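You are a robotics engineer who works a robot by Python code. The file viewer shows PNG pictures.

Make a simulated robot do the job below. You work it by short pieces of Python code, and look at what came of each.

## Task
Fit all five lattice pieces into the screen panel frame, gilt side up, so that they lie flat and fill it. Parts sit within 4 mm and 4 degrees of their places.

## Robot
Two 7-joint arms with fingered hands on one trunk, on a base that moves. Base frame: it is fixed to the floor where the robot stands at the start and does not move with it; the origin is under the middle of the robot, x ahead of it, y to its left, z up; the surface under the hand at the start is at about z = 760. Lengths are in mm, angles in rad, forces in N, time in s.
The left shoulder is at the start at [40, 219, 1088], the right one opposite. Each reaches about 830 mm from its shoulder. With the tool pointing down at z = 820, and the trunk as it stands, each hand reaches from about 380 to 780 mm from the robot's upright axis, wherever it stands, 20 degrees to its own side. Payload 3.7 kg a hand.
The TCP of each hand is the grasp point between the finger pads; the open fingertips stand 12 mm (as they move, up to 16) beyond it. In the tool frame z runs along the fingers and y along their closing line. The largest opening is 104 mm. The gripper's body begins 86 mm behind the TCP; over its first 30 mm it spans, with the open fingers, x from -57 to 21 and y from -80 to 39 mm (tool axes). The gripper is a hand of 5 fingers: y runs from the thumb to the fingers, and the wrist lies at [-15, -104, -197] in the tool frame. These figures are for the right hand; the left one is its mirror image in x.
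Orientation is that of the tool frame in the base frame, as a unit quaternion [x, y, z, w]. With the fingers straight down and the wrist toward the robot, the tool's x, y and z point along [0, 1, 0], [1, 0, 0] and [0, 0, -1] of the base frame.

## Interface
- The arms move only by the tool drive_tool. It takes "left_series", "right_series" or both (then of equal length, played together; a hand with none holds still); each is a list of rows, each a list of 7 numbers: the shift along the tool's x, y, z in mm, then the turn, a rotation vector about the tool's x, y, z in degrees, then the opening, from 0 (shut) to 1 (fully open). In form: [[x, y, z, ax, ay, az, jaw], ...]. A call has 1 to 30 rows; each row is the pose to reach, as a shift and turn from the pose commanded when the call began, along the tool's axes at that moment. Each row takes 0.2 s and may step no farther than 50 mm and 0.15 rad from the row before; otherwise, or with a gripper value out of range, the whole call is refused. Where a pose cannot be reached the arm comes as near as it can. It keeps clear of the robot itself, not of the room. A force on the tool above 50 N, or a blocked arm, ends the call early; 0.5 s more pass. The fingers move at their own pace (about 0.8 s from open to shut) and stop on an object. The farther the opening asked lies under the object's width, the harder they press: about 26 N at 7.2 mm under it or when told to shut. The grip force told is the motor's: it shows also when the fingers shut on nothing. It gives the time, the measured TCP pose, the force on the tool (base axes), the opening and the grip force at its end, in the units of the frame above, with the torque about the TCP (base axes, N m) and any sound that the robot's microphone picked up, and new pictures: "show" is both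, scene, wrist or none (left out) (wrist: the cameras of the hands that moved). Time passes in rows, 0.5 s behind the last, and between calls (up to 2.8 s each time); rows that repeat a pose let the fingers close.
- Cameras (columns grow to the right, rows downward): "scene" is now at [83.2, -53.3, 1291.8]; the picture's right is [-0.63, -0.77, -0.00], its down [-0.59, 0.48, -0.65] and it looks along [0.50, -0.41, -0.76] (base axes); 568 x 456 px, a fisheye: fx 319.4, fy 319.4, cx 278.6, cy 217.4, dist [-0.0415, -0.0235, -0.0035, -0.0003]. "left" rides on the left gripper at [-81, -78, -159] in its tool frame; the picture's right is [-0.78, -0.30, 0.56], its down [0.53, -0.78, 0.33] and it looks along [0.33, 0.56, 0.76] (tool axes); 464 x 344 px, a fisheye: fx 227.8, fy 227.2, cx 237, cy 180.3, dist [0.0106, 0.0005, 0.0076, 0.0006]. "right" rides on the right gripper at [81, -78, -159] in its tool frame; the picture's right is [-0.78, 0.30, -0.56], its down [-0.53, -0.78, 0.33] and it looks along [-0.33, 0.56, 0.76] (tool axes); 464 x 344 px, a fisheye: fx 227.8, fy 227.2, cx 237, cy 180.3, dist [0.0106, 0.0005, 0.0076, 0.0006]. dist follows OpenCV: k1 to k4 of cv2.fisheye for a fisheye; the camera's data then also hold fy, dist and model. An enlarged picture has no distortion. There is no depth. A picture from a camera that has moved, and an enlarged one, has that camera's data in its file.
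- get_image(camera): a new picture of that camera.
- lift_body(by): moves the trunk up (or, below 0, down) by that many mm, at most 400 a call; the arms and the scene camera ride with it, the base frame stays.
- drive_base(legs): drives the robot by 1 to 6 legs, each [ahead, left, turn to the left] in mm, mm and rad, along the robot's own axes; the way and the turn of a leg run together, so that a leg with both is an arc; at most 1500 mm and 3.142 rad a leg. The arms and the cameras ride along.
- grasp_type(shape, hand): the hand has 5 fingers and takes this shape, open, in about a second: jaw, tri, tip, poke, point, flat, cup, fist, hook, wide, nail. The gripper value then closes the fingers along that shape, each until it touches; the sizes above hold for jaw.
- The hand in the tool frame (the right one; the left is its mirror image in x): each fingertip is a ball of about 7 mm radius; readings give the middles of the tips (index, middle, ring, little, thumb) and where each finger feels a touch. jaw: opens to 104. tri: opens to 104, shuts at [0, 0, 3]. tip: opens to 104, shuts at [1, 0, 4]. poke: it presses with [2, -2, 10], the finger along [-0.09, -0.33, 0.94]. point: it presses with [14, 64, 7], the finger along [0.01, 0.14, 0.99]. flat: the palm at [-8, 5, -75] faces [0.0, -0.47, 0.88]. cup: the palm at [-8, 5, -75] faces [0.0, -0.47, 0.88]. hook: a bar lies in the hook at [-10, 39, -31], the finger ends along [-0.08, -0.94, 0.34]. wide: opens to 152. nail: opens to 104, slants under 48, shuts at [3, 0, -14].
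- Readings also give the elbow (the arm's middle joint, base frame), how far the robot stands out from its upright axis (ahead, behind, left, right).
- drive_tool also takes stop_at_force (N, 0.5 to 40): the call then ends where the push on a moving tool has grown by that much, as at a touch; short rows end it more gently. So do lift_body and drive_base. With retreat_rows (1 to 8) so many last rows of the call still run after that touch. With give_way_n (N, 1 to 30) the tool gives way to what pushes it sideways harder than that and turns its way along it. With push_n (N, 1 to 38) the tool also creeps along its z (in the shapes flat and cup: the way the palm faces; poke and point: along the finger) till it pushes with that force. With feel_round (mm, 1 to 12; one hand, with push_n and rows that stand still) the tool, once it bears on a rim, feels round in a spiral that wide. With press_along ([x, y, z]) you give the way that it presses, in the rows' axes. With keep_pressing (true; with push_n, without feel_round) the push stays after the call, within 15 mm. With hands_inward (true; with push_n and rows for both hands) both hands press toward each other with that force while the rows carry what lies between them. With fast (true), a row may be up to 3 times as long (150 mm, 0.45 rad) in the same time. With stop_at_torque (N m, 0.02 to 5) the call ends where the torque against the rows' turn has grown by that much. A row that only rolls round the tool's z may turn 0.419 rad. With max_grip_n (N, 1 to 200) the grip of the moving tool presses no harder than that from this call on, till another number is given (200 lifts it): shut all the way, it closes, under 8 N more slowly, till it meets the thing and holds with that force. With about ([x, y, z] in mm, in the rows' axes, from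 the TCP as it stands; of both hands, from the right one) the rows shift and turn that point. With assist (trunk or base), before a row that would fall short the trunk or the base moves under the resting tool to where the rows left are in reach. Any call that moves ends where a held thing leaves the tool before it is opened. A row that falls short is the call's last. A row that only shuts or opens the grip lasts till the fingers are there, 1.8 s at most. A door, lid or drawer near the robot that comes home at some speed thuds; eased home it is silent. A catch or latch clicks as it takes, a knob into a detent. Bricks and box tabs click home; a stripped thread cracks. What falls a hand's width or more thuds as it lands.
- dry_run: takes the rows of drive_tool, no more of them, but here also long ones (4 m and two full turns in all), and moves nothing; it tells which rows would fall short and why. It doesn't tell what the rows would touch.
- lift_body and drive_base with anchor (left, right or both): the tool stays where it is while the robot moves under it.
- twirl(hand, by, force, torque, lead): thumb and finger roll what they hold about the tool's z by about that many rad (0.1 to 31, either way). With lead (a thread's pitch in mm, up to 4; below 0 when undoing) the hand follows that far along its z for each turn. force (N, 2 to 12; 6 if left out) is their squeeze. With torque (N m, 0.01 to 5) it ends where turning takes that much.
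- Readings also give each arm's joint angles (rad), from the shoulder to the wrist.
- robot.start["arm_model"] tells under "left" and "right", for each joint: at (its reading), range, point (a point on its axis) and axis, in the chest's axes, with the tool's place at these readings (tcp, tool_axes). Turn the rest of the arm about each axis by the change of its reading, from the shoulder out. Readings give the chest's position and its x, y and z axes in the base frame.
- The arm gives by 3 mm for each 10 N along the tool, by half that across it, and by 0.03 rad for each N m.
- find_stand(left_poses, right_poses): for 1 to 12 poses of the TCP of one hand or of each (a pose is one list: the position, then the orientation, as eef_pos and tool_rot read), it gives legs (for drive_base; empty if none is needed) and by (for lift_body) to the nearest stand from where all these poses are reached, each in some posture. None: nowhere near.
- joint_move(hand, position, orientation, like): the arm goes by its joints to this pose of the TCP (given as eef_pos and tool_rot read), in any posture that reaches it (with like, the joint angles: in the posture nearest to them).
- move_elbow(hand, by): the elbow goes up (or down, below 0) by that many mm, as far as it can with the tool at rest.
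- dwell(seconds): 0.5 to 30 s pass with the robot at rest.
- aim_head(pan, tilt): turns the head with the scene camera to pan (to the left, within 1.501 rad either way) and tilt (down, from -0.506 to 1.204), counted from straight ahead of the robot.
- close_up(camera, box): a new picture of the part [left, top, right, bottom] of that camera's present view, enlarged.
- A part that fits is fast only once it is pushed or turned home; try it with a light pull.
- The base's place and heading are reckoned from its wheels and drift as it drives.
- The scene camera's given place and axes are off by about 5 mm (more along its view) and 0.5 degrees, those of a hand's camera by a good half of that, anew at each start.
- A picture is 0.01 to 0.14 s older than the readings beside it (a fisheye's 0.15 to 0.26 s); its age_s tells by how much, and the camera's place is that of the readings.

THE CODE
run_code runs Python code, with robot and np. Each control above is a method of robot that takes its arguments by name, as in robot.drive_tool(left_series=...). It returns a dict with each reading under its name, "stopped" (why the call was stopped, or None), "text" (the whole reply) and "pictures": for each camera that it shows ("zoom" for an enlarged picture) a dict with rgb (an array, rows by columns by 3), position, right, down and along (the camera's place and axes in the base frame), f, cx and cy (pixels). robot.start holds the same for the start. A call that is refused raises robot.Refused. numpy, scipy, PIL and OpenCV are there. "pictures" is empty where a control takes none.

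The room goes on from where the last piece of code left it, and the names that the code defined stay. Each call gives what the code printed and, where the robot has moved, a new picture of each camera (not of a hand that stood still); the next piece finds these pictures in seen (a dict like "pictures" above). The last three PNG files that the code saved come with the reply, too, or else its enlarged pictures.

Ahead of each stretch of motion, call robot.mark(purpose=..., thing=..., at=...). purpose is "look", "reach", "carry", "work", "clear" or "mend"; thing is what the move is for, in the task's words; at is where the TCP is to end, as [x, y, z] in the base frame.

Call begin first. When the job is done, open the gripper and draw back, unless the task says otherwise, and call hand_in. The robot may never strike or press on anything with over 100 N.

Request:
begin()

```text
The code runs in /workdir/runs/start0.
time: 0.0
left_eef_pos: [512.1, -39.2, 1062.6]
left_tool_rot: [0.707, 0.707, 0.0, -0.001]
left_ft_force: [0.3, 1.0, 0.2]
left_moment: [0.01, 0.0, -0.01]
left_finger_gap: 103.7
left_finger_force: 0.3
left_shape: jaw
left_fingertips: [[-5.2, 58.8, 3.1], [10.7, 59.2, 4.0], [28.4, 60.1, 0.1], [43.5, 56.5, -18.5], [0.1, -59.8, 1.0]]
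left_joint angles: [1.845, 0.168, -1.351, 1.517, -1.948, 1.693, -1.857]
left_elbow: [343.2, 255.1, 1176.3]
right_eef_pos: [381.8, -469.4, 1007.4]
right_tool_rot: [0.707, 0.707, 0.0, 0.0]
right_ft_force: [0.3, 0.0, 0.3]
right_moment: [0.0, -0.01, 0.02]
right_finger_gap: 103.1
right_finger_force: 0.1
right_shape: jaw
right_fingertips: [[5.9, 57.5, 3.2], [-11.5, 59.0, 4.7], [-28.8, 58.7, 0.2], [-43.1, 56.5, -19.6], [0.9, -59.1, 2.6]]
right_joint angles: [0.106, 1.276, 0.593, 1.963, 1.349, -1.698, 0.22]
right_elbow: [66.0, -521.7, 1008.5]
trunk travel left (down, up): [-325.0, 146.0]
robot x, y, heading: [-0.5, 0.7, 0.001]
stands out: [588.0, 387.0, 315.0, 593.0]
chest position: [1.4, -2.2, 1087.0]
chest axes: [[1.0, 0.0, -0.0013], [0.0, 1.0, 0.0022], [0.0013, -0.0022, 1.0]]
head pan, tilt: [-0.686, 0.867]
at 0 s; pictures: scene, right, left
```

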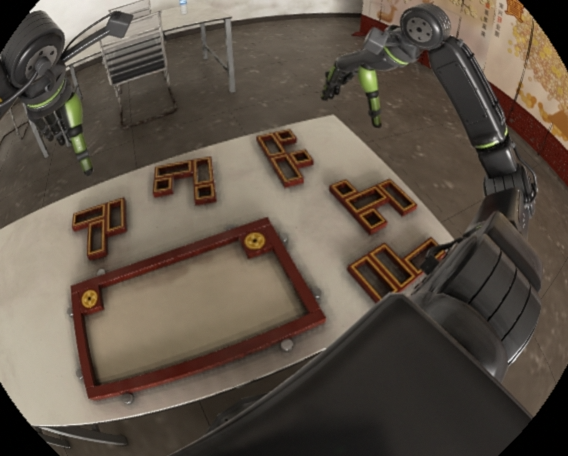

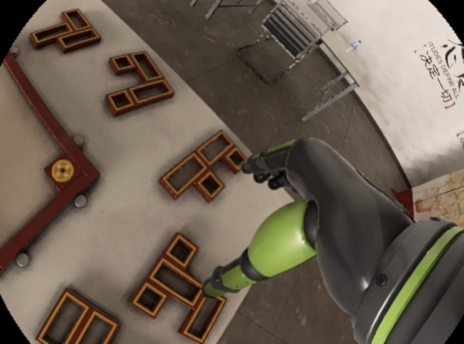

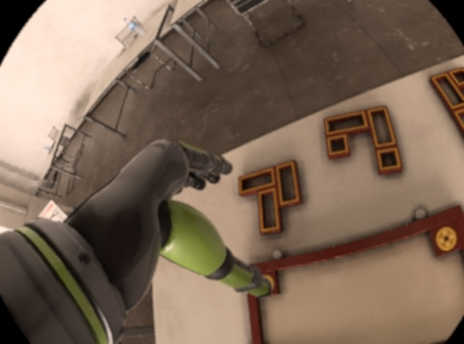

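```python
import json
s=robot.start
print(s.keys())
for k,v in s['pictures'].items():
    print(k,{a:(b if a!='rgb' else b.shape) for a,b in v.items()})
print(s['arm_model'])
r=robot.close_up(camera='scene',box=[50,190,350,420])
print(r.keys()); print({a:(b if a!='rgb' else b.shape) for a,b in r['pictures']['zoom'].items()})
print(r['text'])
```

```text
dict_keys(['stopped', 'text', 'time', 'left_eef_pos', 'left_tool_rot', 'left_ft_force', 'left_moment', 'left_finger_gap', 'left_finger_force', 'left_shape', 'left_fingertips', 'left_joint angles', 'left_elbow', 'right_eef_pos', 'right_tool_rot', 'right_ft_force', 'right_moment', 'right_finger_gap', 'right_finger_force', 'right_shape', 'right_fingertips', 'right_joint angles', 'right_elbow', 'trunk travel left (down, up)', 'robot x, y, heading', 'stands out', 'chest position', 'chest axes', 'head pan, tilt', 'pictures', 'arm_model'])
scene {'position': array([  83.2,  -53.3, 1291.8]), 'right': array([-0.633 , -0.7742, -0.0009]), 'down': array([-0.5909,  0.4839, -0.6455]), 'along': array([ 0.5001, -0.408 , -0.7638]), 'f': 319.4, 'cx': 278.6, 'cy': 217.4, 'fy': 319.4, 'dist': array([-0.0415, -0.0235, -0.0035, -0.0003]), 'model': 'fisheye', 'age_s': 0.192, 'rgb': (456, 568, 3)}
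right {'position': array([ 304.2, -388. , 1170.2]), 'right': array([ 0.2953, -0.7765,  0.5568]), 'down': array([-0.7778, -0.5338, -0.3319]), 'along': array([ 0.5549, -0.335 , -0.7615]), 'f': 227.8, 'cx': 237.0, 'cy': 180.3, 'fy': 227.2, 'dist': array([0.0106, 0.0005, 0.0076, 0.0006]), 'model': 'fisheye', 'age_s': 0.224, 'rgb': (344, 464, 3)}
left {'position': array([ 432.9, -120.4, 1221.3]), 'right': array([-0.2958, -0.7758, -0.5575]), 'down': array([-0.7772,  0.5347, -0.3317]), 'along': array([ 0.5554,  0.3351, -0.761 ]), 'f': 227.8, 'cx': 237.0, 'cy': 180.3, 'fy': 227.2, 'dist': array([0.0106, 0.0005, 0.0076, 0.0006]), 'model': 'fisheye', 'age_s': 0.209, 'rgb': (344, 464, 3)}
{'left': {'at': [1.84446, 0.16825, -1.35158, 1.51617, -1.94814, 1.69367, -1.85703], 'range': [[-1.15192, 2.96706], [-0.40143, 2.56563], [-2.56563, 2.56563], [0.03491, 2.51327], [-2.86234, 2.86234], [-2.00713, 2.00713], [-3.00197, 3.00197]], 'point': [[38.6, 153.0, 0.3], [38.6, 221.6, 0.1], [128.9, 237.5, 25.6], [341.6, 255.6, 90.0], [374.5, 170.9, 120.4], [404.3, -18.5, 174.2], [437.5, -18.6, 130.3]], 'axis': [[0.0, -1.0, 0.0022], [-0.2715, 0.0021, 0.9625], [-0.9489, -0.168, -0.2672], [0.3, -0.2165, -0.9291], [-0.1498, 0.9511, -0.27], [0.7652, 0.2845, 0.5775], [-0.603, 0.0027, 0.7977]], 'slides': [False, False, False, False, False, False, False], 'tcp': [509.0, -34.1, -22.9], 'tool_axes': [[-0.0002, 1.0, -0.0035], [1.0, 0.0002, 0.0015], [0.0015, -0.0035, -1.0]]}, 'right': {'at': [0.10716, 1.27618, 0.59289, 1.96384, 1.34827, -1.69786, 0.21939], 'range': [[-1.15192, 2.96706], [-0.40143, 2.56563], [-2.56563, 2.56563], [0.03491, 2.51327], [-2.86234, 2.86234], [-2.00713, 2.00713], [-3.00197, 3.00197]], 'point': [[38.6, -148.2, 1.0], [38.6, -216.7, 1.1], [41.6, -307.8, -26.1], [63.9, -523.7, -77.3], [135.6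, -522.1, -13.8], [274.2, -478.7, 122.4], [307.4, -478.9, 78.5]], 'axis': [[0.0, -1.0, 0.0022], [-0.9941, -0.0002, -0.1082], [0.0314, -0.9576, -0.2865], [-0.6413, -0.2392, 0.7291], [0.6961, 0.2182, 0.6839], [0.1732, -0.9756, 0.135], [0.6029, -0.0034, -0.7978]], 'slides': [False, False, False, False, False, False, False], 'tcp': [378.9, -464.5, -74.8], 'tool_axes': [[0.0005, 1.0, -0.0039], [1.0, -0.0005, 0.0013], [0.0013, -0.0039, -1.0]]}}
dict_keys(['stopped', 'text', '1.16 times; it has an f, cx and cy of its own', 'pictures'])
{'position': array([  83.2,  -53.3, 1291.8]), 'right': array([-0.633 , -0.7742, -0.0009]), 'down': array([-0.5909,  0.4839, -0.6455]), 'along': array([ 0.5001, -0.408 , -0.7638]), 'f': 370.0, 'cx': 466.3, 'cy': 97.3, 'age_s': 0.192, 'rgb': (568, 568, 3)}
1.16 times; it has an f, cx and cy of its own
at 0 s; pictures: 002_zoom.png
```

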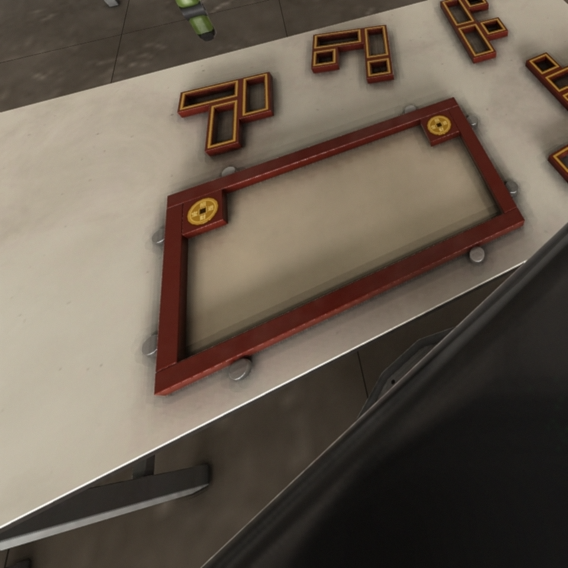

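```python
import cv2
from PIL import Image
from scipy.spatial.transform import Rotation as Rot
def proj(c,P):
    P=np.asarray(P,float); d=P-c['position']
    x=d@c['right']; y=d@c['down']; z=d@c['along']
    if c.get('model')=='fisheye':
        r=np.hypot(x,y); th=np.arctan2(r,z); k=c['dist']
        td=th*(1+k[0]*th**2+k[1]*th**4+k[2]*th**6+k[3]*th**8)
        sc=td/np.maximum(r,1e-9)
        return np.stack([c['cx']+c['f']*x*sc, c['cy']+c.get('fy',c['f'])*y*sc],-1)
    z=np.where(z>1,z,np.nan)
    return np.stack([c['cx']+c['f']*x/z, c['cy']+c.get('fy',c['f'])*y/z],-1)
def ray(c,uv):
    u,v=uv; a=(u-c['cx'])/c['f']; b=(v-c['cy'])/c.get('fy',c['f'])
    if c.get('model')=='fisheye':
        td=np.hypot(a,b); th=td; k=c['dist']
        for _ in range(20):
            th=td/(1+k[0]*th**2+k[1]*th**4+k[2]*th**6+k[3]*th**8)
        d=np.array([a/td*np.sin(th),b/td*np.sin(th),np.cos(th)])
    else:
        d=np.array([a,b,1.]); d/=np.linalg.norm(d)
    return d[0]*c['right']+d[1]*c['down']+d[2]*c['along']
def onz(c,uv,z):
    d=ray(c,uv); return c['position']+d*(z-c['position'][2])/d[2]
def ortho(c,x0,x1,y0,y1,z,s=2):
    # image up = +x, image left = +y
    xs=x1-(np.arange(int((x1-x0)*s))+.5)/s; ys=y1-(np.arange(int((y1-y0)*s))+.5)/s
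    X,Y=np.meshgrid(xs,ys,indexing='ij')
    uv=proj(c,np.stack([X,Y,np.full_like(X,z)],-1)).astype(np.float32)
    uv=np.nan_to_num(uv,nan=-10)
    return cv2.remap(np.ascontiguousarray(c['rgb']),uv[...,0],uv[...,1],cv2.INTER_CUBIC)
def grid(im,x0,x1,y0,y1,s,step=50):
    im=im.copy()
    for x in range(int(np.ceil(x0/step))*step,int(x1)+1,step):
        v=int((x1-x)*s); cv2.line(im,(0,v),(8,v),(0,0,255),1); cv2.putText(im,str(x),(10,v+4),0,0.4,(0,0,255),1)
    for y in range(int(np.ceil(y0/step))*step,int(y1)+1,step):
        u=int((y1-y)*s); cv2.line(im,(u,0),(u,8),(0,0,255),1); cv2.putText(im,str(y),(u-14,20),0,0.4,(0,0,255),1)
    return im
def save(im,n): Image.fromarray(im).save(n)
S0=s['pictures']
for k in ['scene','right','left']:
    save(grid(ortho(S0[k],50,750,-700,200,775,1.2),50,750,-700,200,1.2),f'o_{k}.png')
```

```text
at 0 s; pictures: o_scene.png, o_right.png, o_left.png
```

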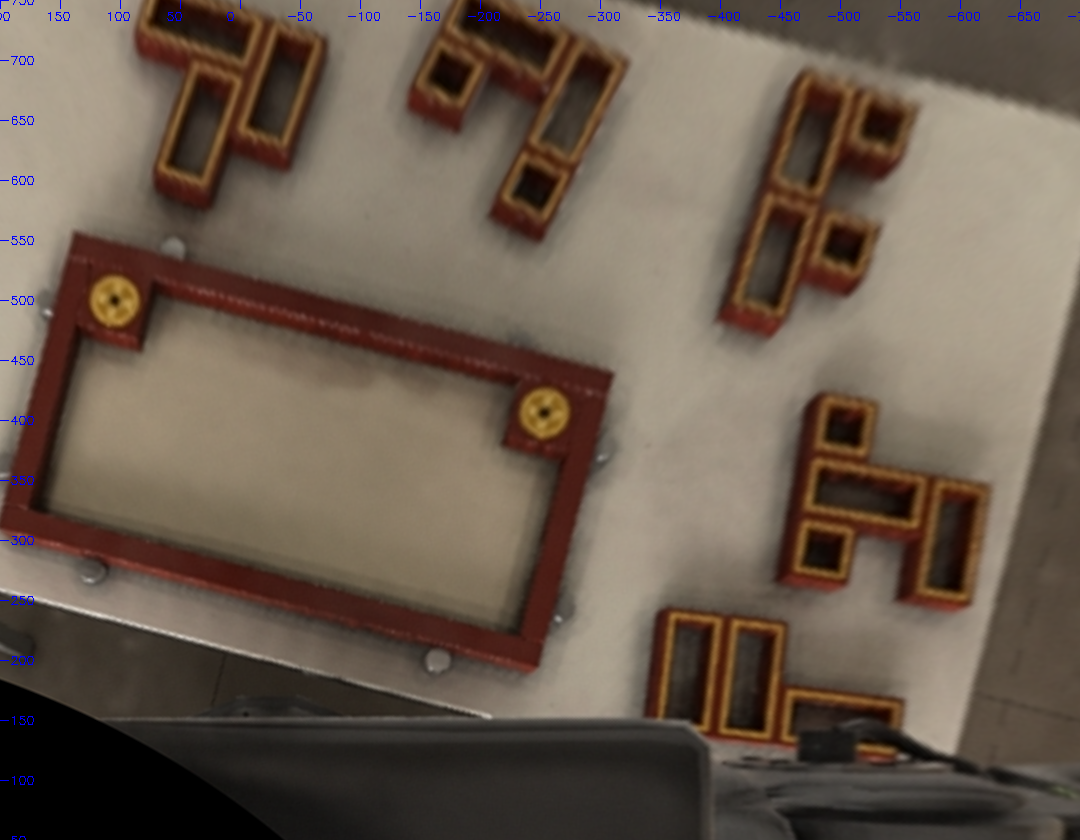

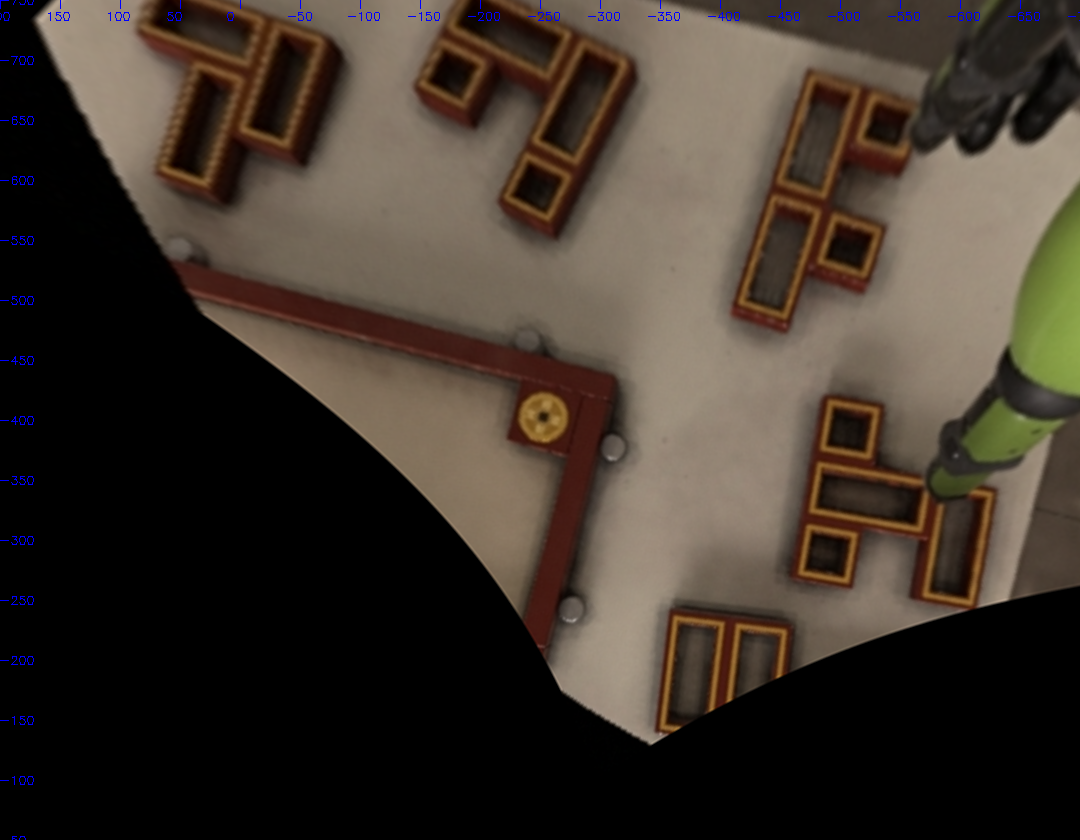

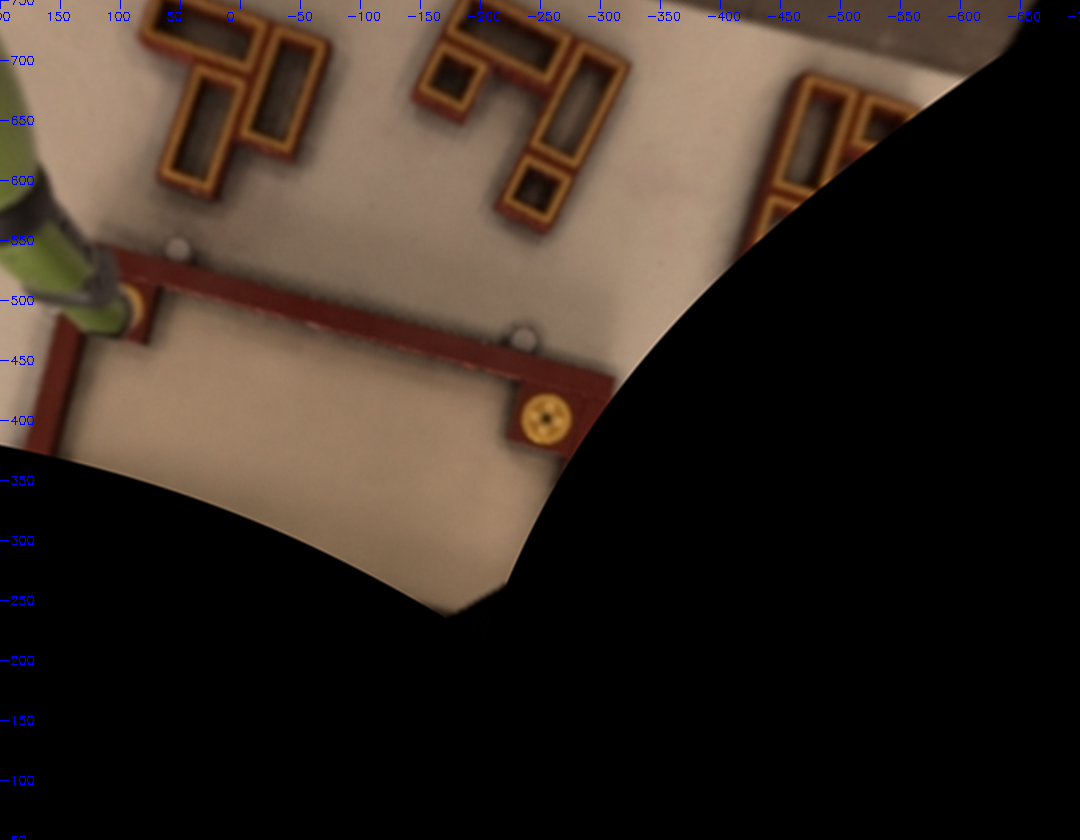

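```python
def zoom_at(cam,c,P,half):
    uv=proj(c,P); H,W=c['rgb'].shape[:2]
    l=int(np.clip(uv[0]-half,0,W-2*half)); t=int(np.clip(uv[1]-half,0,H-2*half))
    return robot.close_up(camera=cam,box=[l,t,l+2*half,t+2*half])['pictures']['zoom']
ctr={'A':[680,10,775],'B':[660,-235,775],'C':[590,-480,775],'D':[335,-540,775],'E':[170,-440,775],
 'F1':[490,105,775],'F2':[400,-255,775],'F3':[220,-225,775],'F4':[320,170,775]}
Z={}
for n,P in ctr.items():
    for cam in ['scene','right','left']:
        uv=proj(S0[cam],P); H,W=S0[cam]['rgb'].shape[:2]
        if 0<uv[0]<W and 0<uv[1]<H:
            try:
                Z[n,cam]=zoom_at(cam,S0[cam],P,55 if cam=='scene' else 50)
                print(n,cam,Z[n,cam]['f'],Z[n,cam]['rgb'].shape)
            except Exception as e: print(n,cam,e)
def tile(names,z=775,h=130,s=1.6):
    rows=[]
    for n in names:
        P=ctr[n]; row=[]
        for cam in ['scene','right','left']:
            b=(P[0]-h,P[0]+h,P[1]-h,P[1]+h)
            if (n,cam) in Z: row.append(grid(ortho(Z[n,cam],*b,z,s),*b,s))
            else: row.append(np.zeros((int(2*h*s),int(2*h*s),3),np.uint8))
        rows.append(np.hstack(row))
    return np.vstack(rows)
save(tile('ABC'),'t1.png'); save(tile(['D','E']),'t2.png'); save(tile(['F1','F2','F3']),'t3.png')
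```

```text
A scene 1022.8 (568, 568, 3)
A right 267.2 (464, 464, 3)
A left 990.3 (464, 464, 3)
B scene 1401.7 (568, 568, 3)
B right 647.6 (464, 464, 3)
B left 670.0 (464, 464, 3)
C scene 1524.4 (568, 568, 3)
C right 986.8 (464, 464, 3)
C left 407.4 (464, 464, 3)
D scene 1420.5 (568, 568, 3)
D right 733.3 (464, 464, 3)
E scene 1256.3 (568, 568, 3)
F1 scene 796.1 (568, 568, 3)
F1 left 780.2 (464, 464, 3)
F2 scene 1583.2 (568, 568, 3)
F2 right 513.5 (464, 464, 3)
F2 left 441.0 (464, 464, 3)
F3 scene 1398.6 (568, 568, 3)
F4 scene 326.4 (568, 568, 3)
at 0 s; pictures: t1.png, t2.png, t3.png
```

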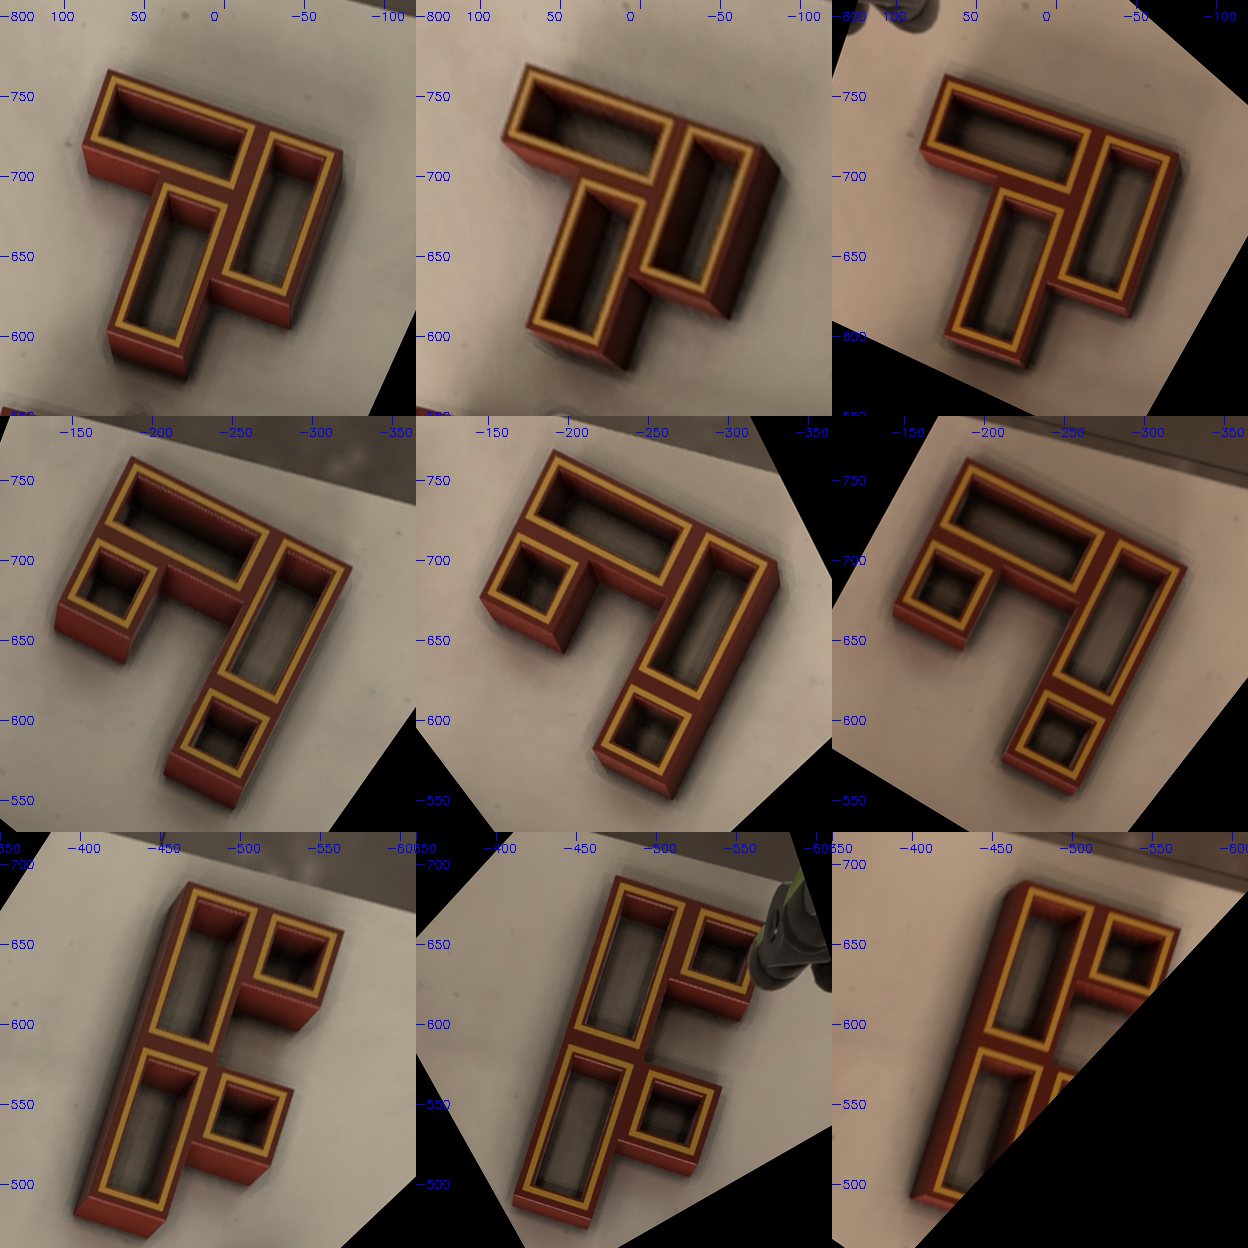

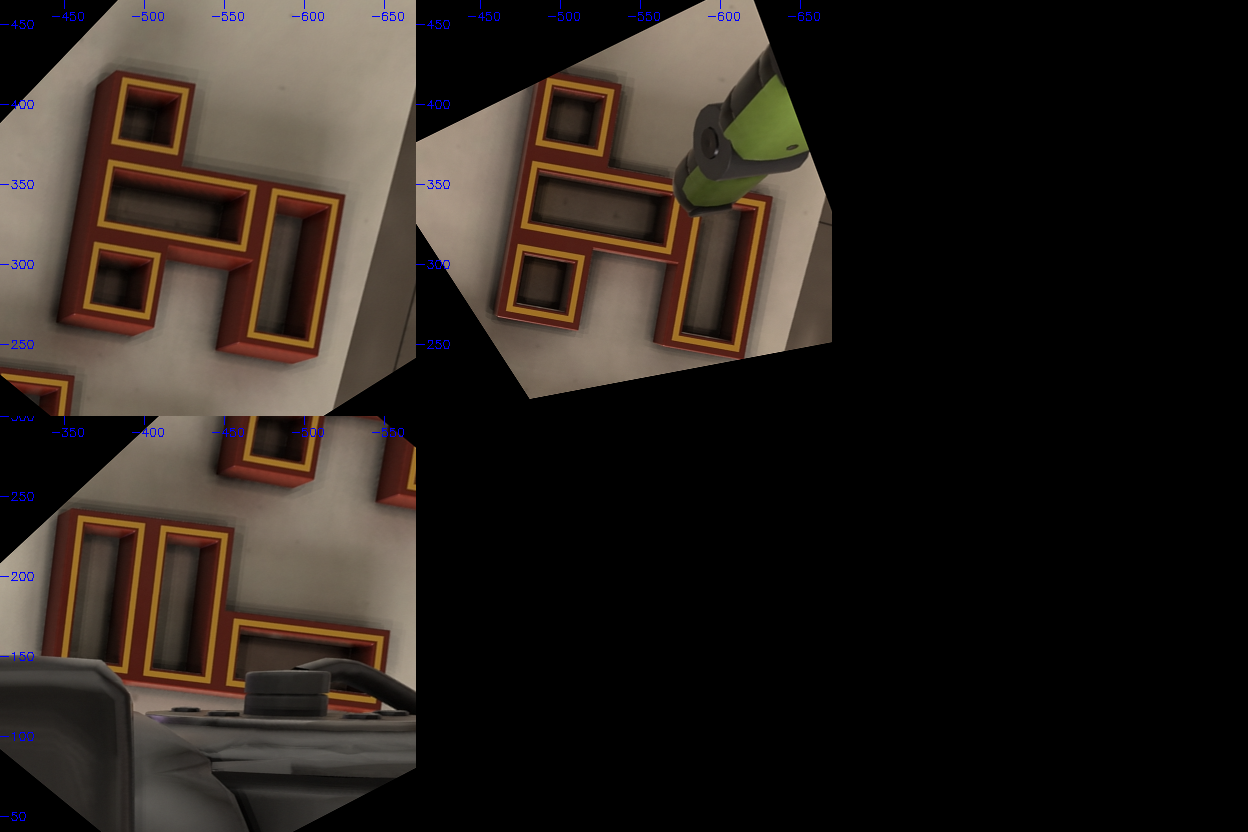

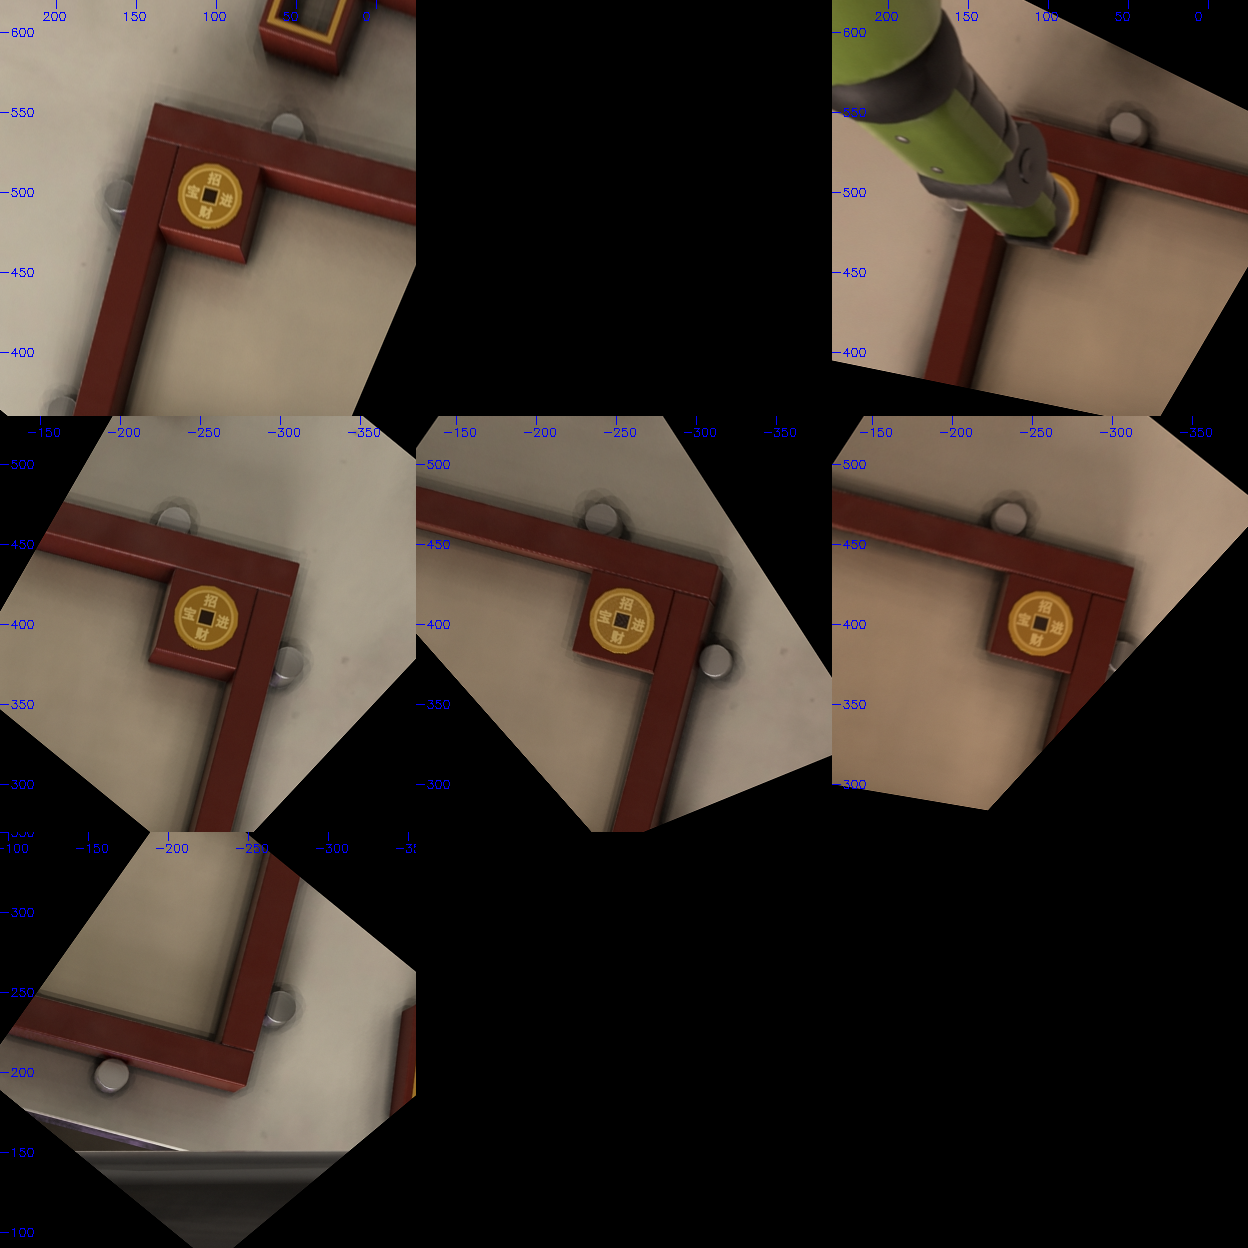

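```python
shapes={'A':['XXX','.XX','.X.'],'B':['XXX','X.X','..X'],'C':['XX','X.','XX','X.'],'D':['X..','XXX','X.X'],'E':['XX..','XXXX']}
arr={k:np.array([[ch=='X' for ch in r] for r in v]) for k,v in shapes.items()}
board=np.zeros((4,8),'U1'); board[:]='.'; board[0,0]=board[0,7]='#'
sols=[]
def solve(b,left,pl):
    if not left: sols.append((b.copy(),dict(pl))); return
    e=np.argwhere(b=='.')[0]
    for n in left:
        for k in range(4):
            a=np.rot90(arr[n],k); cs=np.argwhere(a); o=e-cs[0]; c2=cs+o
            if c2.min()<0 or c2[:,0].max()>3 or c2[:,1].max()>7: continue
            if (b[c2[:,0],c2[:,1]]!='.').any(): continue
            b[c2[:,0],c2[:,1]]=n; pl[n]=(k,tuple(o))
            solve(b,[m for m in left if m!=n],pl)
            b[c2[:,0],c2[:,1]]='.'; del pl[n]
solve(board.copy(),list('ABCDE'),{})
for b,p in sols:
    print('\n'.join(''.join(r) for r in b),p)
```

```text
#AACCCC#
BAAACDCD
BABEEDDD
BBBEEEED {'A': (1, (np.int64(0), np.int64(1))), 'C': (3, (np.int64(0), np.int64(3))), 'B': (2, (np.int64(1), np.int64(0))), 'D': (2, (np.int64(1), np.int64(5))), 'E': (0, (np.int64(2), np.int64(3)))}
at 0 s; pictures: none, as the robot has not moved
```

```python
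save(Z['C','right']['rgb'],'z1.png')
b=(465,705,-590,-390)
save(grid(ortho(Z['C','scene'],*b,775,5),*b,5,10),'z2.png')
b=(330,490,-340,-180)
save(grid(ortho(Z['F2','scene'],*b,775,6),*b,6,10),'z3.png')
```

```text
at 0 s; pictures: z1.png, z2.png, z3.png
```

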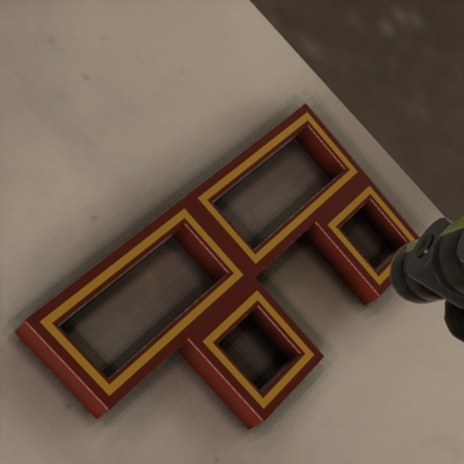

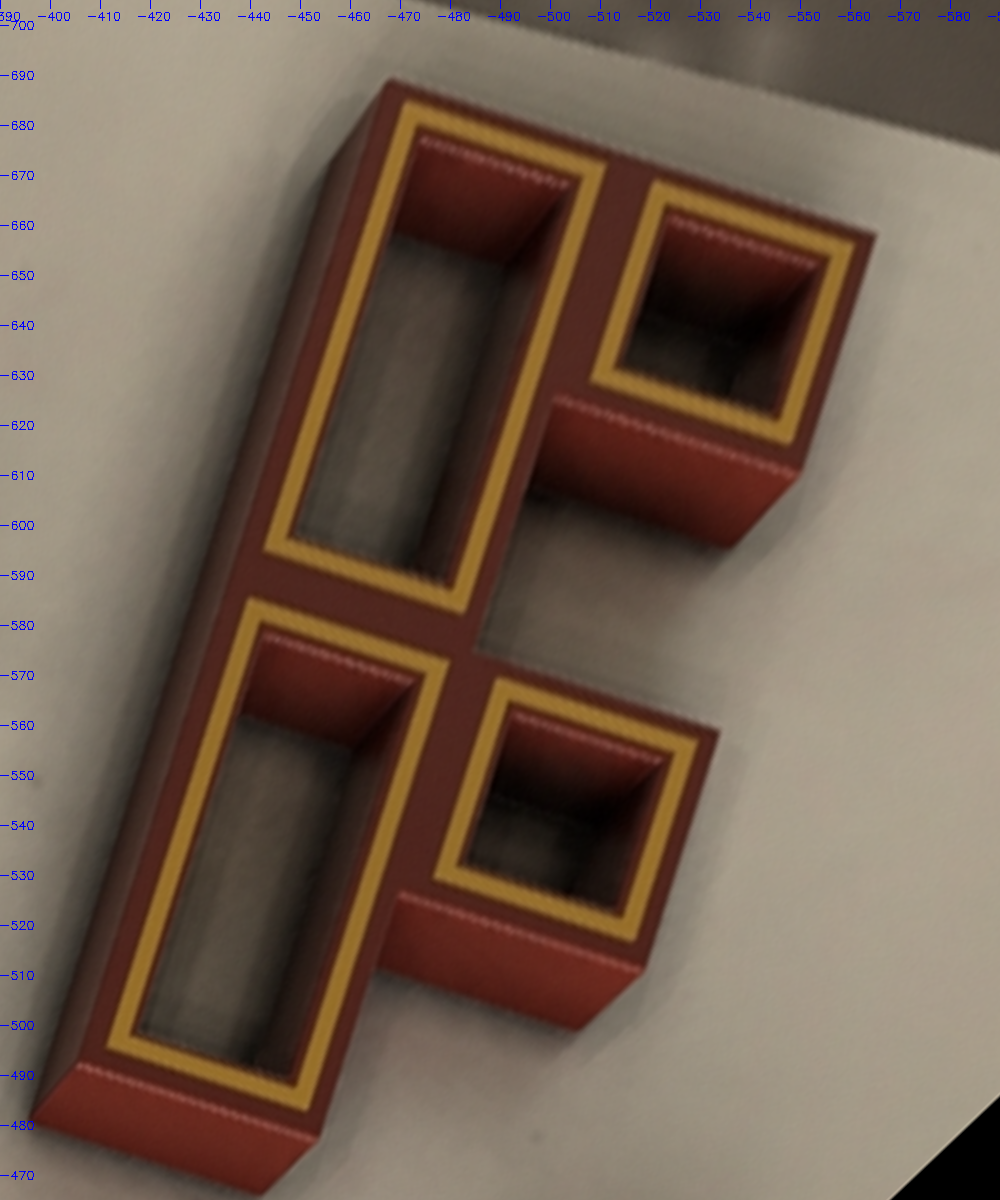

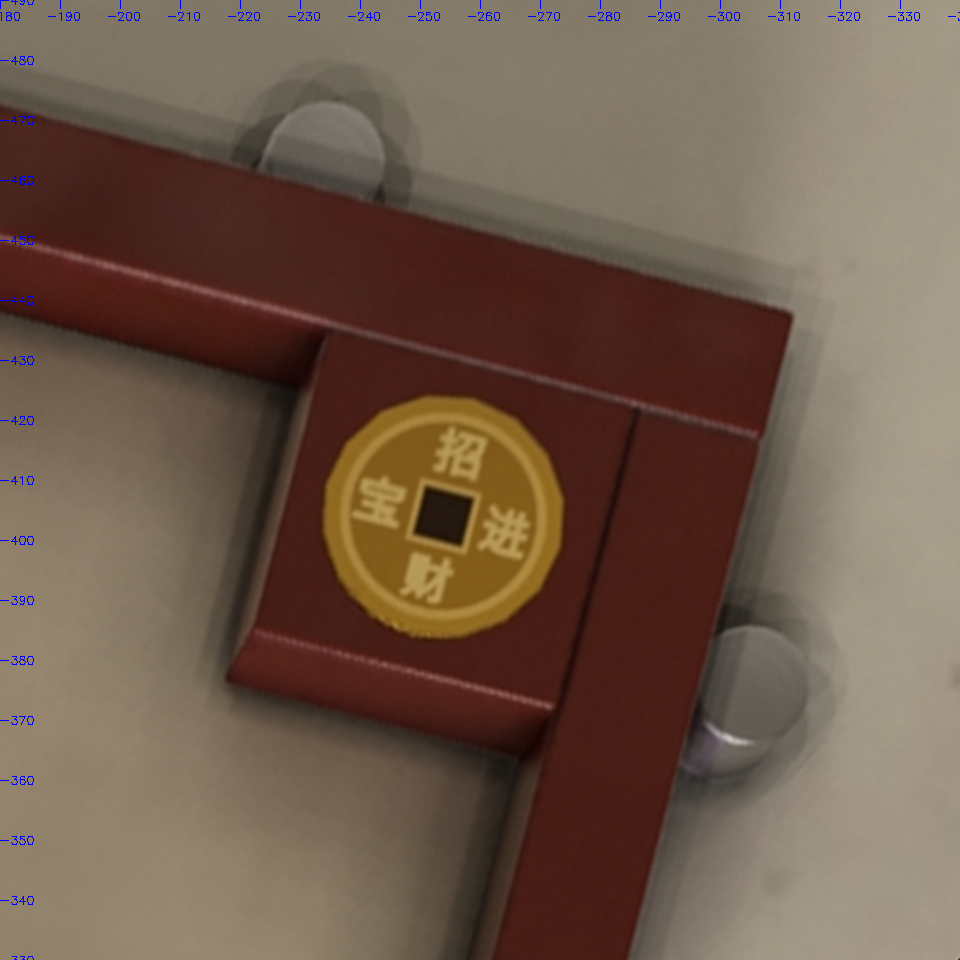

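```python
from scipy.optimize import least_squares
from scipy.ndimage import map_coordinates, gaussian_filter
# windows: (r0,c0,r1,c1) in the piece's own grid (row 0 far, col 0 left)
wins={'A':[(0,0,0,1),(0,2,1,2),(1,1,2,1)],
      'B':[(0,0,0,1),(1,0,1,0),(0,2,1,2),(2,2,2,2)],
      'C':[(0,0,1,0),(2,0,3,0),(0,1,0,1),(2,1,2,1)],
      'D':[(0,0,0,0),(1,0,1,1),(2,0,2,0),(1,2,2,2)],
      'E':[(0,0,1,0),(0,1,1,1),(1,2,1,3)]}
com={k:np.argwhere(a).mean(0) for k,a in arr.items()}
def loc(n,r,c,p):  # piece frame: x = -row, y = -col, origin at the centroid, z=0 top face
    return np.array([-(r-com[n][0])*p,-(c-com[n][1])*p,0.])
def gold_pts(n,p,ins,step=5.):
    P=[];N=[]
    for (r0,c0,r1,c1) in wins[n]:
        a=loc(n,r0-.5,c0-.5,p)-[ins,ins,0]; b=loc(n,r1+.5,c1+.5,p)+[ins,ins,0]
        nx=6 if r1==r0 else 15; ny=6 if c1==c0 else 15
        for x in np.linspace(b[0]+6,a[0]-6,nx):
            P+= [[x,a[1],0],[x,b[1],0]]; N+=[[0,1,0],[0,-1,0]]
        for y in np.linspace(b[1]+6,a[1]-6,ny):
            P+= [[a[0],y,0],[b[0],y,0]]; N+=[[1,0,0],[-1,0,0]]
    return np.array(P),np.array(N,float)
def Rz(a): return Rot.from_euler('z',a,degrees=True).as_matrix()
def goldness(c):
    if 'g' not in c:
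        im=c['rgb'].astype(float)
        c['g']=gaussian_filter(im[...,1]-im[...,2]*1.0,0.6)
        c['gs']=gaussian_filter((im[...,0]-im[...,2])/(im[...,0]+10),0.6)
    return c['g']
def detect(c,P,N,w=4.5,thr=22):
    # returns index, image point of the gilt line's centre, image normal
    g=goldness(c); H,W=g.shape; t=np.linspace(-w,w,int(w*8)+1)
    Q=P[:,None,:]+t[None,:,None]*N[:,None,:]
    uv=proj(c,Q); ok=np.isfinite(uv).all((1,2))
    uv=np.nan_to_num(uv); ok&=(uv[...,0].min(1)>2)&(uv[...,0].max(1)<W-3)&(uv[...,1].min(1)>2)&(uv[...,1].max(1)<H-3)
    v=map_coordinates(g,[uv[...,1],uv[...,0]],order=1,mode='nearest')
    gs=map_coordinates(c['gs'],[uv[...,1],uv[...,0]],order=1,mode='nearest')
    idx=[];U=[]
    for i in np.where(ok)[0]:
        k=v[i].argmax(); pk=v[i,k]
        if pk<thr or gs[i,k]<0.45: continue
        h=(pk+max(np.percentile(v[i],10),0))/2
        l=k
        while l>0 and v[i,l]>h: l-=1
        r=k
        while r<len(t)-1 and v[i,r]>h: r+=1
        if v[i,l]>h or v[i,r]>h: continue
        tl=np.interp(h,[v[i,l],v[i,l+1]],[t[l],t[l+1]]); tr=np.interp(h,[v[i,r],v[i,r-1]],[t[r],t[r-1]])
        if not 2.5<tr-tl<6.5: continue
        idx.append(i); U.append(proj(c,P[i]+N[i]*(tl+tr)/2))
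    return np.array(idx,int),np.array(U).reshape(-1,2)
def rays(c,U): return np.array([ray(c,u) for u in U])
def fit2d(c,n,pose,z,p=52,ins=6.9,ws=(8,6,4.5,4.5),free=False):
    pose=np.array(pose,float)
    for w in ws:
        P,N=gold_pts(n,p,ins); R=Rz(pose[2]); idx,U=detect(c,P@R.T+[pose[0],pose[1],z],N@R.T,w)
        if len(idx)<12: return None
        D=rays(c,U); X=c['position']+D*((z-c['position'][2])/D[:,2])[:,None]
        def res(v):
            P,N=gold_pts(n,*(v[3:] if free else (p,ins))); R=Rz(v[2])
            return ((X-(P[idx]@R.T+[v[0],v[1],z]))*(N[idx]@R.T)).sum(1)
        o=least_squares(res,np.r_[pose,p,ins] if free else pose,loss='soft_l1',f_scale=.3); pose=o.x[:3]
    return o.x,len(idx),len(P),np.std(o.fun)
init={'A':[689,1,-19],'B':[683,-237,-28],'C':[592,-479,-17.5],'D':[319,-529,-9.5],'E':[169,-434,-6.5]}
def coarse(c,n,pose,z,rng=14,ar=4):
    g=goldness(c); P,N=gold_pts(n,52,6.9); best=(-1e9,)
    for a in np.arange(-ar,ar+.1,1):
        Q=P@Rz(pose[2]+a).T
        d=np.arange(-rng,rng+.1,1.5); DX,DY=np.meshgrid(d,d); off=np.stack([DX.ravel()+pose[0],DY.ravel()+pose[1],np.full(DX.size,z)],-1)
        uv=np.nan_to_num(proj(c,Q[None]+off[:,None]),nan=-9)
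        sc=map_coordinates(g,[uv[...,1],uv[...,0]],order=1).mean(1); k=sc.argmax()
        if sc[k]>best[0]: best=(sc[k],off[k,0],off[k,1],pose[2]+a)
    return best[1:]
F0={}
for n in 'ABCDE':
    for cam in ['scene','right','left']:
        if (n,cam) in Z:
            p0=coarse(Z[n,cam],n,init[n],775)
            o=fit2d(Z[n,cam],n,p0,775,ws=(5,4.5,4.5),free=True); F0[n,cam]=o
            print(n,cam,np.round(p0,1),None if o is None else (np.round(o[0],2),o[1:]))
```

```text
A scene [682.5  11.  -19. ] (array([682.54,  10.43, -19.08,  52.36,   6.8 ]), (126, 126, np.float64(0.07370458753437362)))
A right [685.5   9.5 -19. ] (array([685.2 ,   8.97, -19.  ,  52.83,   6.83]), (123, 126, np.float64(0.1448130140859569)))
A left [679.5   8.  -19. ] (array([679.72,   7.65, -18.85,  52.25,   6.78]), (126, 126, np.float64(0.05443257333043075)))
B scene [ 673.5 -237.5  -27. ] (array([ 673.58, -237.62,  -26.53,   52.28,    6.8 ]), (132, 132, np.float64(0.09162418574169981)))
B right [ 676.5 -242.   -27. ] (array([ 676.69, -241.18,  -26.62,   52.88,    6.86]), (132, 132, np.float64(0.0886073476383681)))
B left [ 672. -239.  -27.] (array([ 672.68, -239.76,  -26.42,   52.26,    6.77]), (132, 132, np.float64(0.06458692242017934)))
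C scene [ 587.  -481.   -17.5] (array([ 586.7 , -480.36,  -17.54,   52.1 ,    6.74]), (132, 132, np.float64(0.07242184288978136)))
C right [ 588.5 -487.   -17.5] (array([ 588.94, -486.87,  -17.76,   52.95,    6.9 ]), (128, 132, np.float64(0.08913029562261507)))
C left [ 587.  -482.5  -17.5] (array([ 587.22, -482.9 ,  -17.58,   52.33,    6.81]), (93, 132, np.float64(0.06313063437951785)))
D scene [ 324.5 -537.    -9.5] (array([ 324.87, -536.24,   -9.85,   52.12,    6.76]), (132, 132, np.float64(0.08010183605078891)))
D right [ 323.  -541.5  -10.5] (array([ 323.51, -541.75,  -10.05,   52.66,    6.82]), (126, 132, np.float64(0.14922155143999288)))
E scene [ 173.  -433.    -7.5] (array([ 172.47, -433.6 ,   -6.9 ,   52.18,    6.77]), (108, 126, np.float64(0.05429494149272992)))
at 0 s; pictures: none, as the robot has not moved
```

```python
def Rcam(c): return np.stack([c['right'],c['down'],c['along']],1)
def corr(c,e):
    # e: 3 shift (camera axes), 3 rotation (deg, camera axes)
    c2=dict(c); R=Rcam(c); U,_,Vt=np.linalg.svd(R); R=U@Vt
    c2['position']=c['position']+R@e[:3]; R2=R@Rot.from_rotvec(np.radians(e[3:])).as_matrix()
    c2['right'],c2['down'],c2['along']=R2.T
    return c2
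obs=[]
for (n,cam),o in F0.items():
    v=o[0]; c=Z[n,cam]; P,N=gold_pts(n,v[3],v[4]); R=Rz(v[2]); idx,U=detect(c,P@R.T+[v[0],v[1],775],N@R.T)
    obs.append((n,cam,idx,rays(c,U)@Rcam(c)))
cams=['scene','right','left']
sig={'scene':[4,4,7,.4,.4,.4],'right':[2,2,3.5,.22,.22,.22],'left':[2,2,3.5,.22,.22,.22]}
def ba(v,pfix=None):
    z,p,ins=v[:3]; out=[]
    if pfix: out.append([(p-pfix)*1000])
    E={cam:v[3+6*i:9+6*i] for i,cam in enumerate(cams)}
    for n,cam,idx,Dc in obs:
        c=corr(S0[cam],E[cam]); D=Dc@Rcam(c).T; X=c['position']+D*((z-c['position'][2])/D[:,2])[:,None]
        q=v[21+3*'ABCDE'.index(n):][:3]; P,N=gold_pts(n,p,ins); R=Rz(q[2])
        out.append(((X-(P[idx]@R.T+[q[0],q[1],z]))*(N[idx]@R.T)).sum(1)/0.25)
    for cam in cams: out.append(E[cam]/sig[cam])
    return np.concatenate(out)
v0=np.r_[775,52,6.8,np.zeros(18),np.concatenate([F0[n,'scene'][0][:3] for n in 'ABCDE'])]
np.set_printoptions(suppress=True,precision=2,linewidth=160)
for pf in (None,52):
    o=least_squares(ba,v0,args=(pf,)); v=o.x; sd=np.sqrt(np.diag(np.linalg.inv(o.jac.T@o.jac)))
    print(v[:3],sd[:3],np.std(o.fun)*.25); print(v[3:21].reshape(3,6)); print(v[21:].reshape(5,3)); print(sd[21:].reshape(5,3))
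BA=v
```

```text
[783.06  51.44   6.67] [4.49 0.45 0.06] 0.0818460692281596
[[ 2.7  -0.87  3.2   0.21  0.13 -0.05]
 [-2.29 -1.19 -0.08 -0.08 -0.25 -0.17]
 [ 0.82 -1.15 -3.99 -0.15  0.17  0.25]]
[[ 672.85    2.99  -19.03]
 [ 665.05 -240.95  -26.5 ]
 [ 580.28 -480.49  -17.61]
 [ 322.02 -535.16   -9.83]
 [ 171.88 -433.48   -6.89]]
[[3.65 2.68 0.14]
 [3.56 1.59 0.14]
 [3.01 2.57 0.14]
 [1.83 2.93 0.14]
 [2.08 2.24 0.14]]
[778.02  52.     6.74] [1.88 0.   0.01] 0.08220411965711591
[[ 2.69  1.21  0.86  0.21  0.12 -0.05]
 [-1.55 -0.08  1.1  -0.08 -0.25 -0.17]
 [-0.42 -1.43 -2.61 -0.15  0.17  0.24]]
[[ 676.82    5.65  -19.03]
 [ 668.95 -240.94  -26.5 ]
 [ 583.28 -483.06  -17.6 ]
 [ 322.23 -538.35   -9.83]
 [ 170.46 -435.57   -6.89]]
[[1.72 1.6  0.14]
 [1.64 1.59 0.14]
 [1.77 1.5  0.14]
 [1.83 1.4  0.14]
 [1.73 1.46 0.14]]
at 0 s; pictures: none, as the robot has not moved
```

```python
EC={cam:BA[3+6*i:9+6*i].copy() for i,cam in enumerate(cams)}
PP={n:BA[21+3*i:24+3*i].copy() for i,n in enumerate('ABCDE')}
ZT=778.
def orthoF(c,F,u0,u1,v0,v1,z,s=6):
    # frame-aligned top view: F=(x,y,deg); u ahead, v left
    us=u1-(np.arange(int((u1-u0)*s))+.5)/s; vs=v1-(np.arange(int((v1-v0)*s))+.5)/s
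    U,V=np.meshgrid(us,vs,indexing='ij'); P=np.stack([U,V,0*U],-1)@Rz(F[2]).T+[F[0],F[1],z]
    uv=np.nan_to_num(proj(c,P),nan=-10).astype(np.float32)
    return cv2.remap(np.ascontiguousarray(c['rgb']),uv[...,0],uv[...,1],cv2.INTER_CUBIC)
def gridF(im,u0,u1,v0,v1,s,col=(0,255,255),dash=True):
    im=im.copy()
    for u in np.arange(-104,105,52):
        y=int(round((u1-u)*s-.5))
        if 0<=y<im.shape[0]: im[y,::6]=col
    for v in np.arange(-208,209,52):
        x=int(round((v1-v)*s-.5))
        if 0<=x<im.shape[1]: im[::6,x]=col
    return im
FR=np.array([374.,-96.,-14.6])
Z['F4','scene']=robot.close_up(camera='scene',box=[70,355,140,425])['pictures']['zoom']
Z['F1','scene']=robot.close_up(camera='scene',box=[55,260,135,340])['pictures']['zoom']
def corners(FR,z):
    T=[]
    for n,(u,v) in {'F1':(85,188),'F2':(85,-188),'F4':(-85,188),'F3':(-85,-188)}.items():
        b=(u-48,u+48,v-48,v+48)
        T.append(gridF(orthoF(corr(Z[n,'scene'],EC['scene']),FR,*b,z,6),*b,6))
    return np.vstack([np.hstack(T[:2]),np.hstack(T[2:])])
save(corners(FR,ZT),'c.png')
```

```text
at 0 s; pictures: c.png
```

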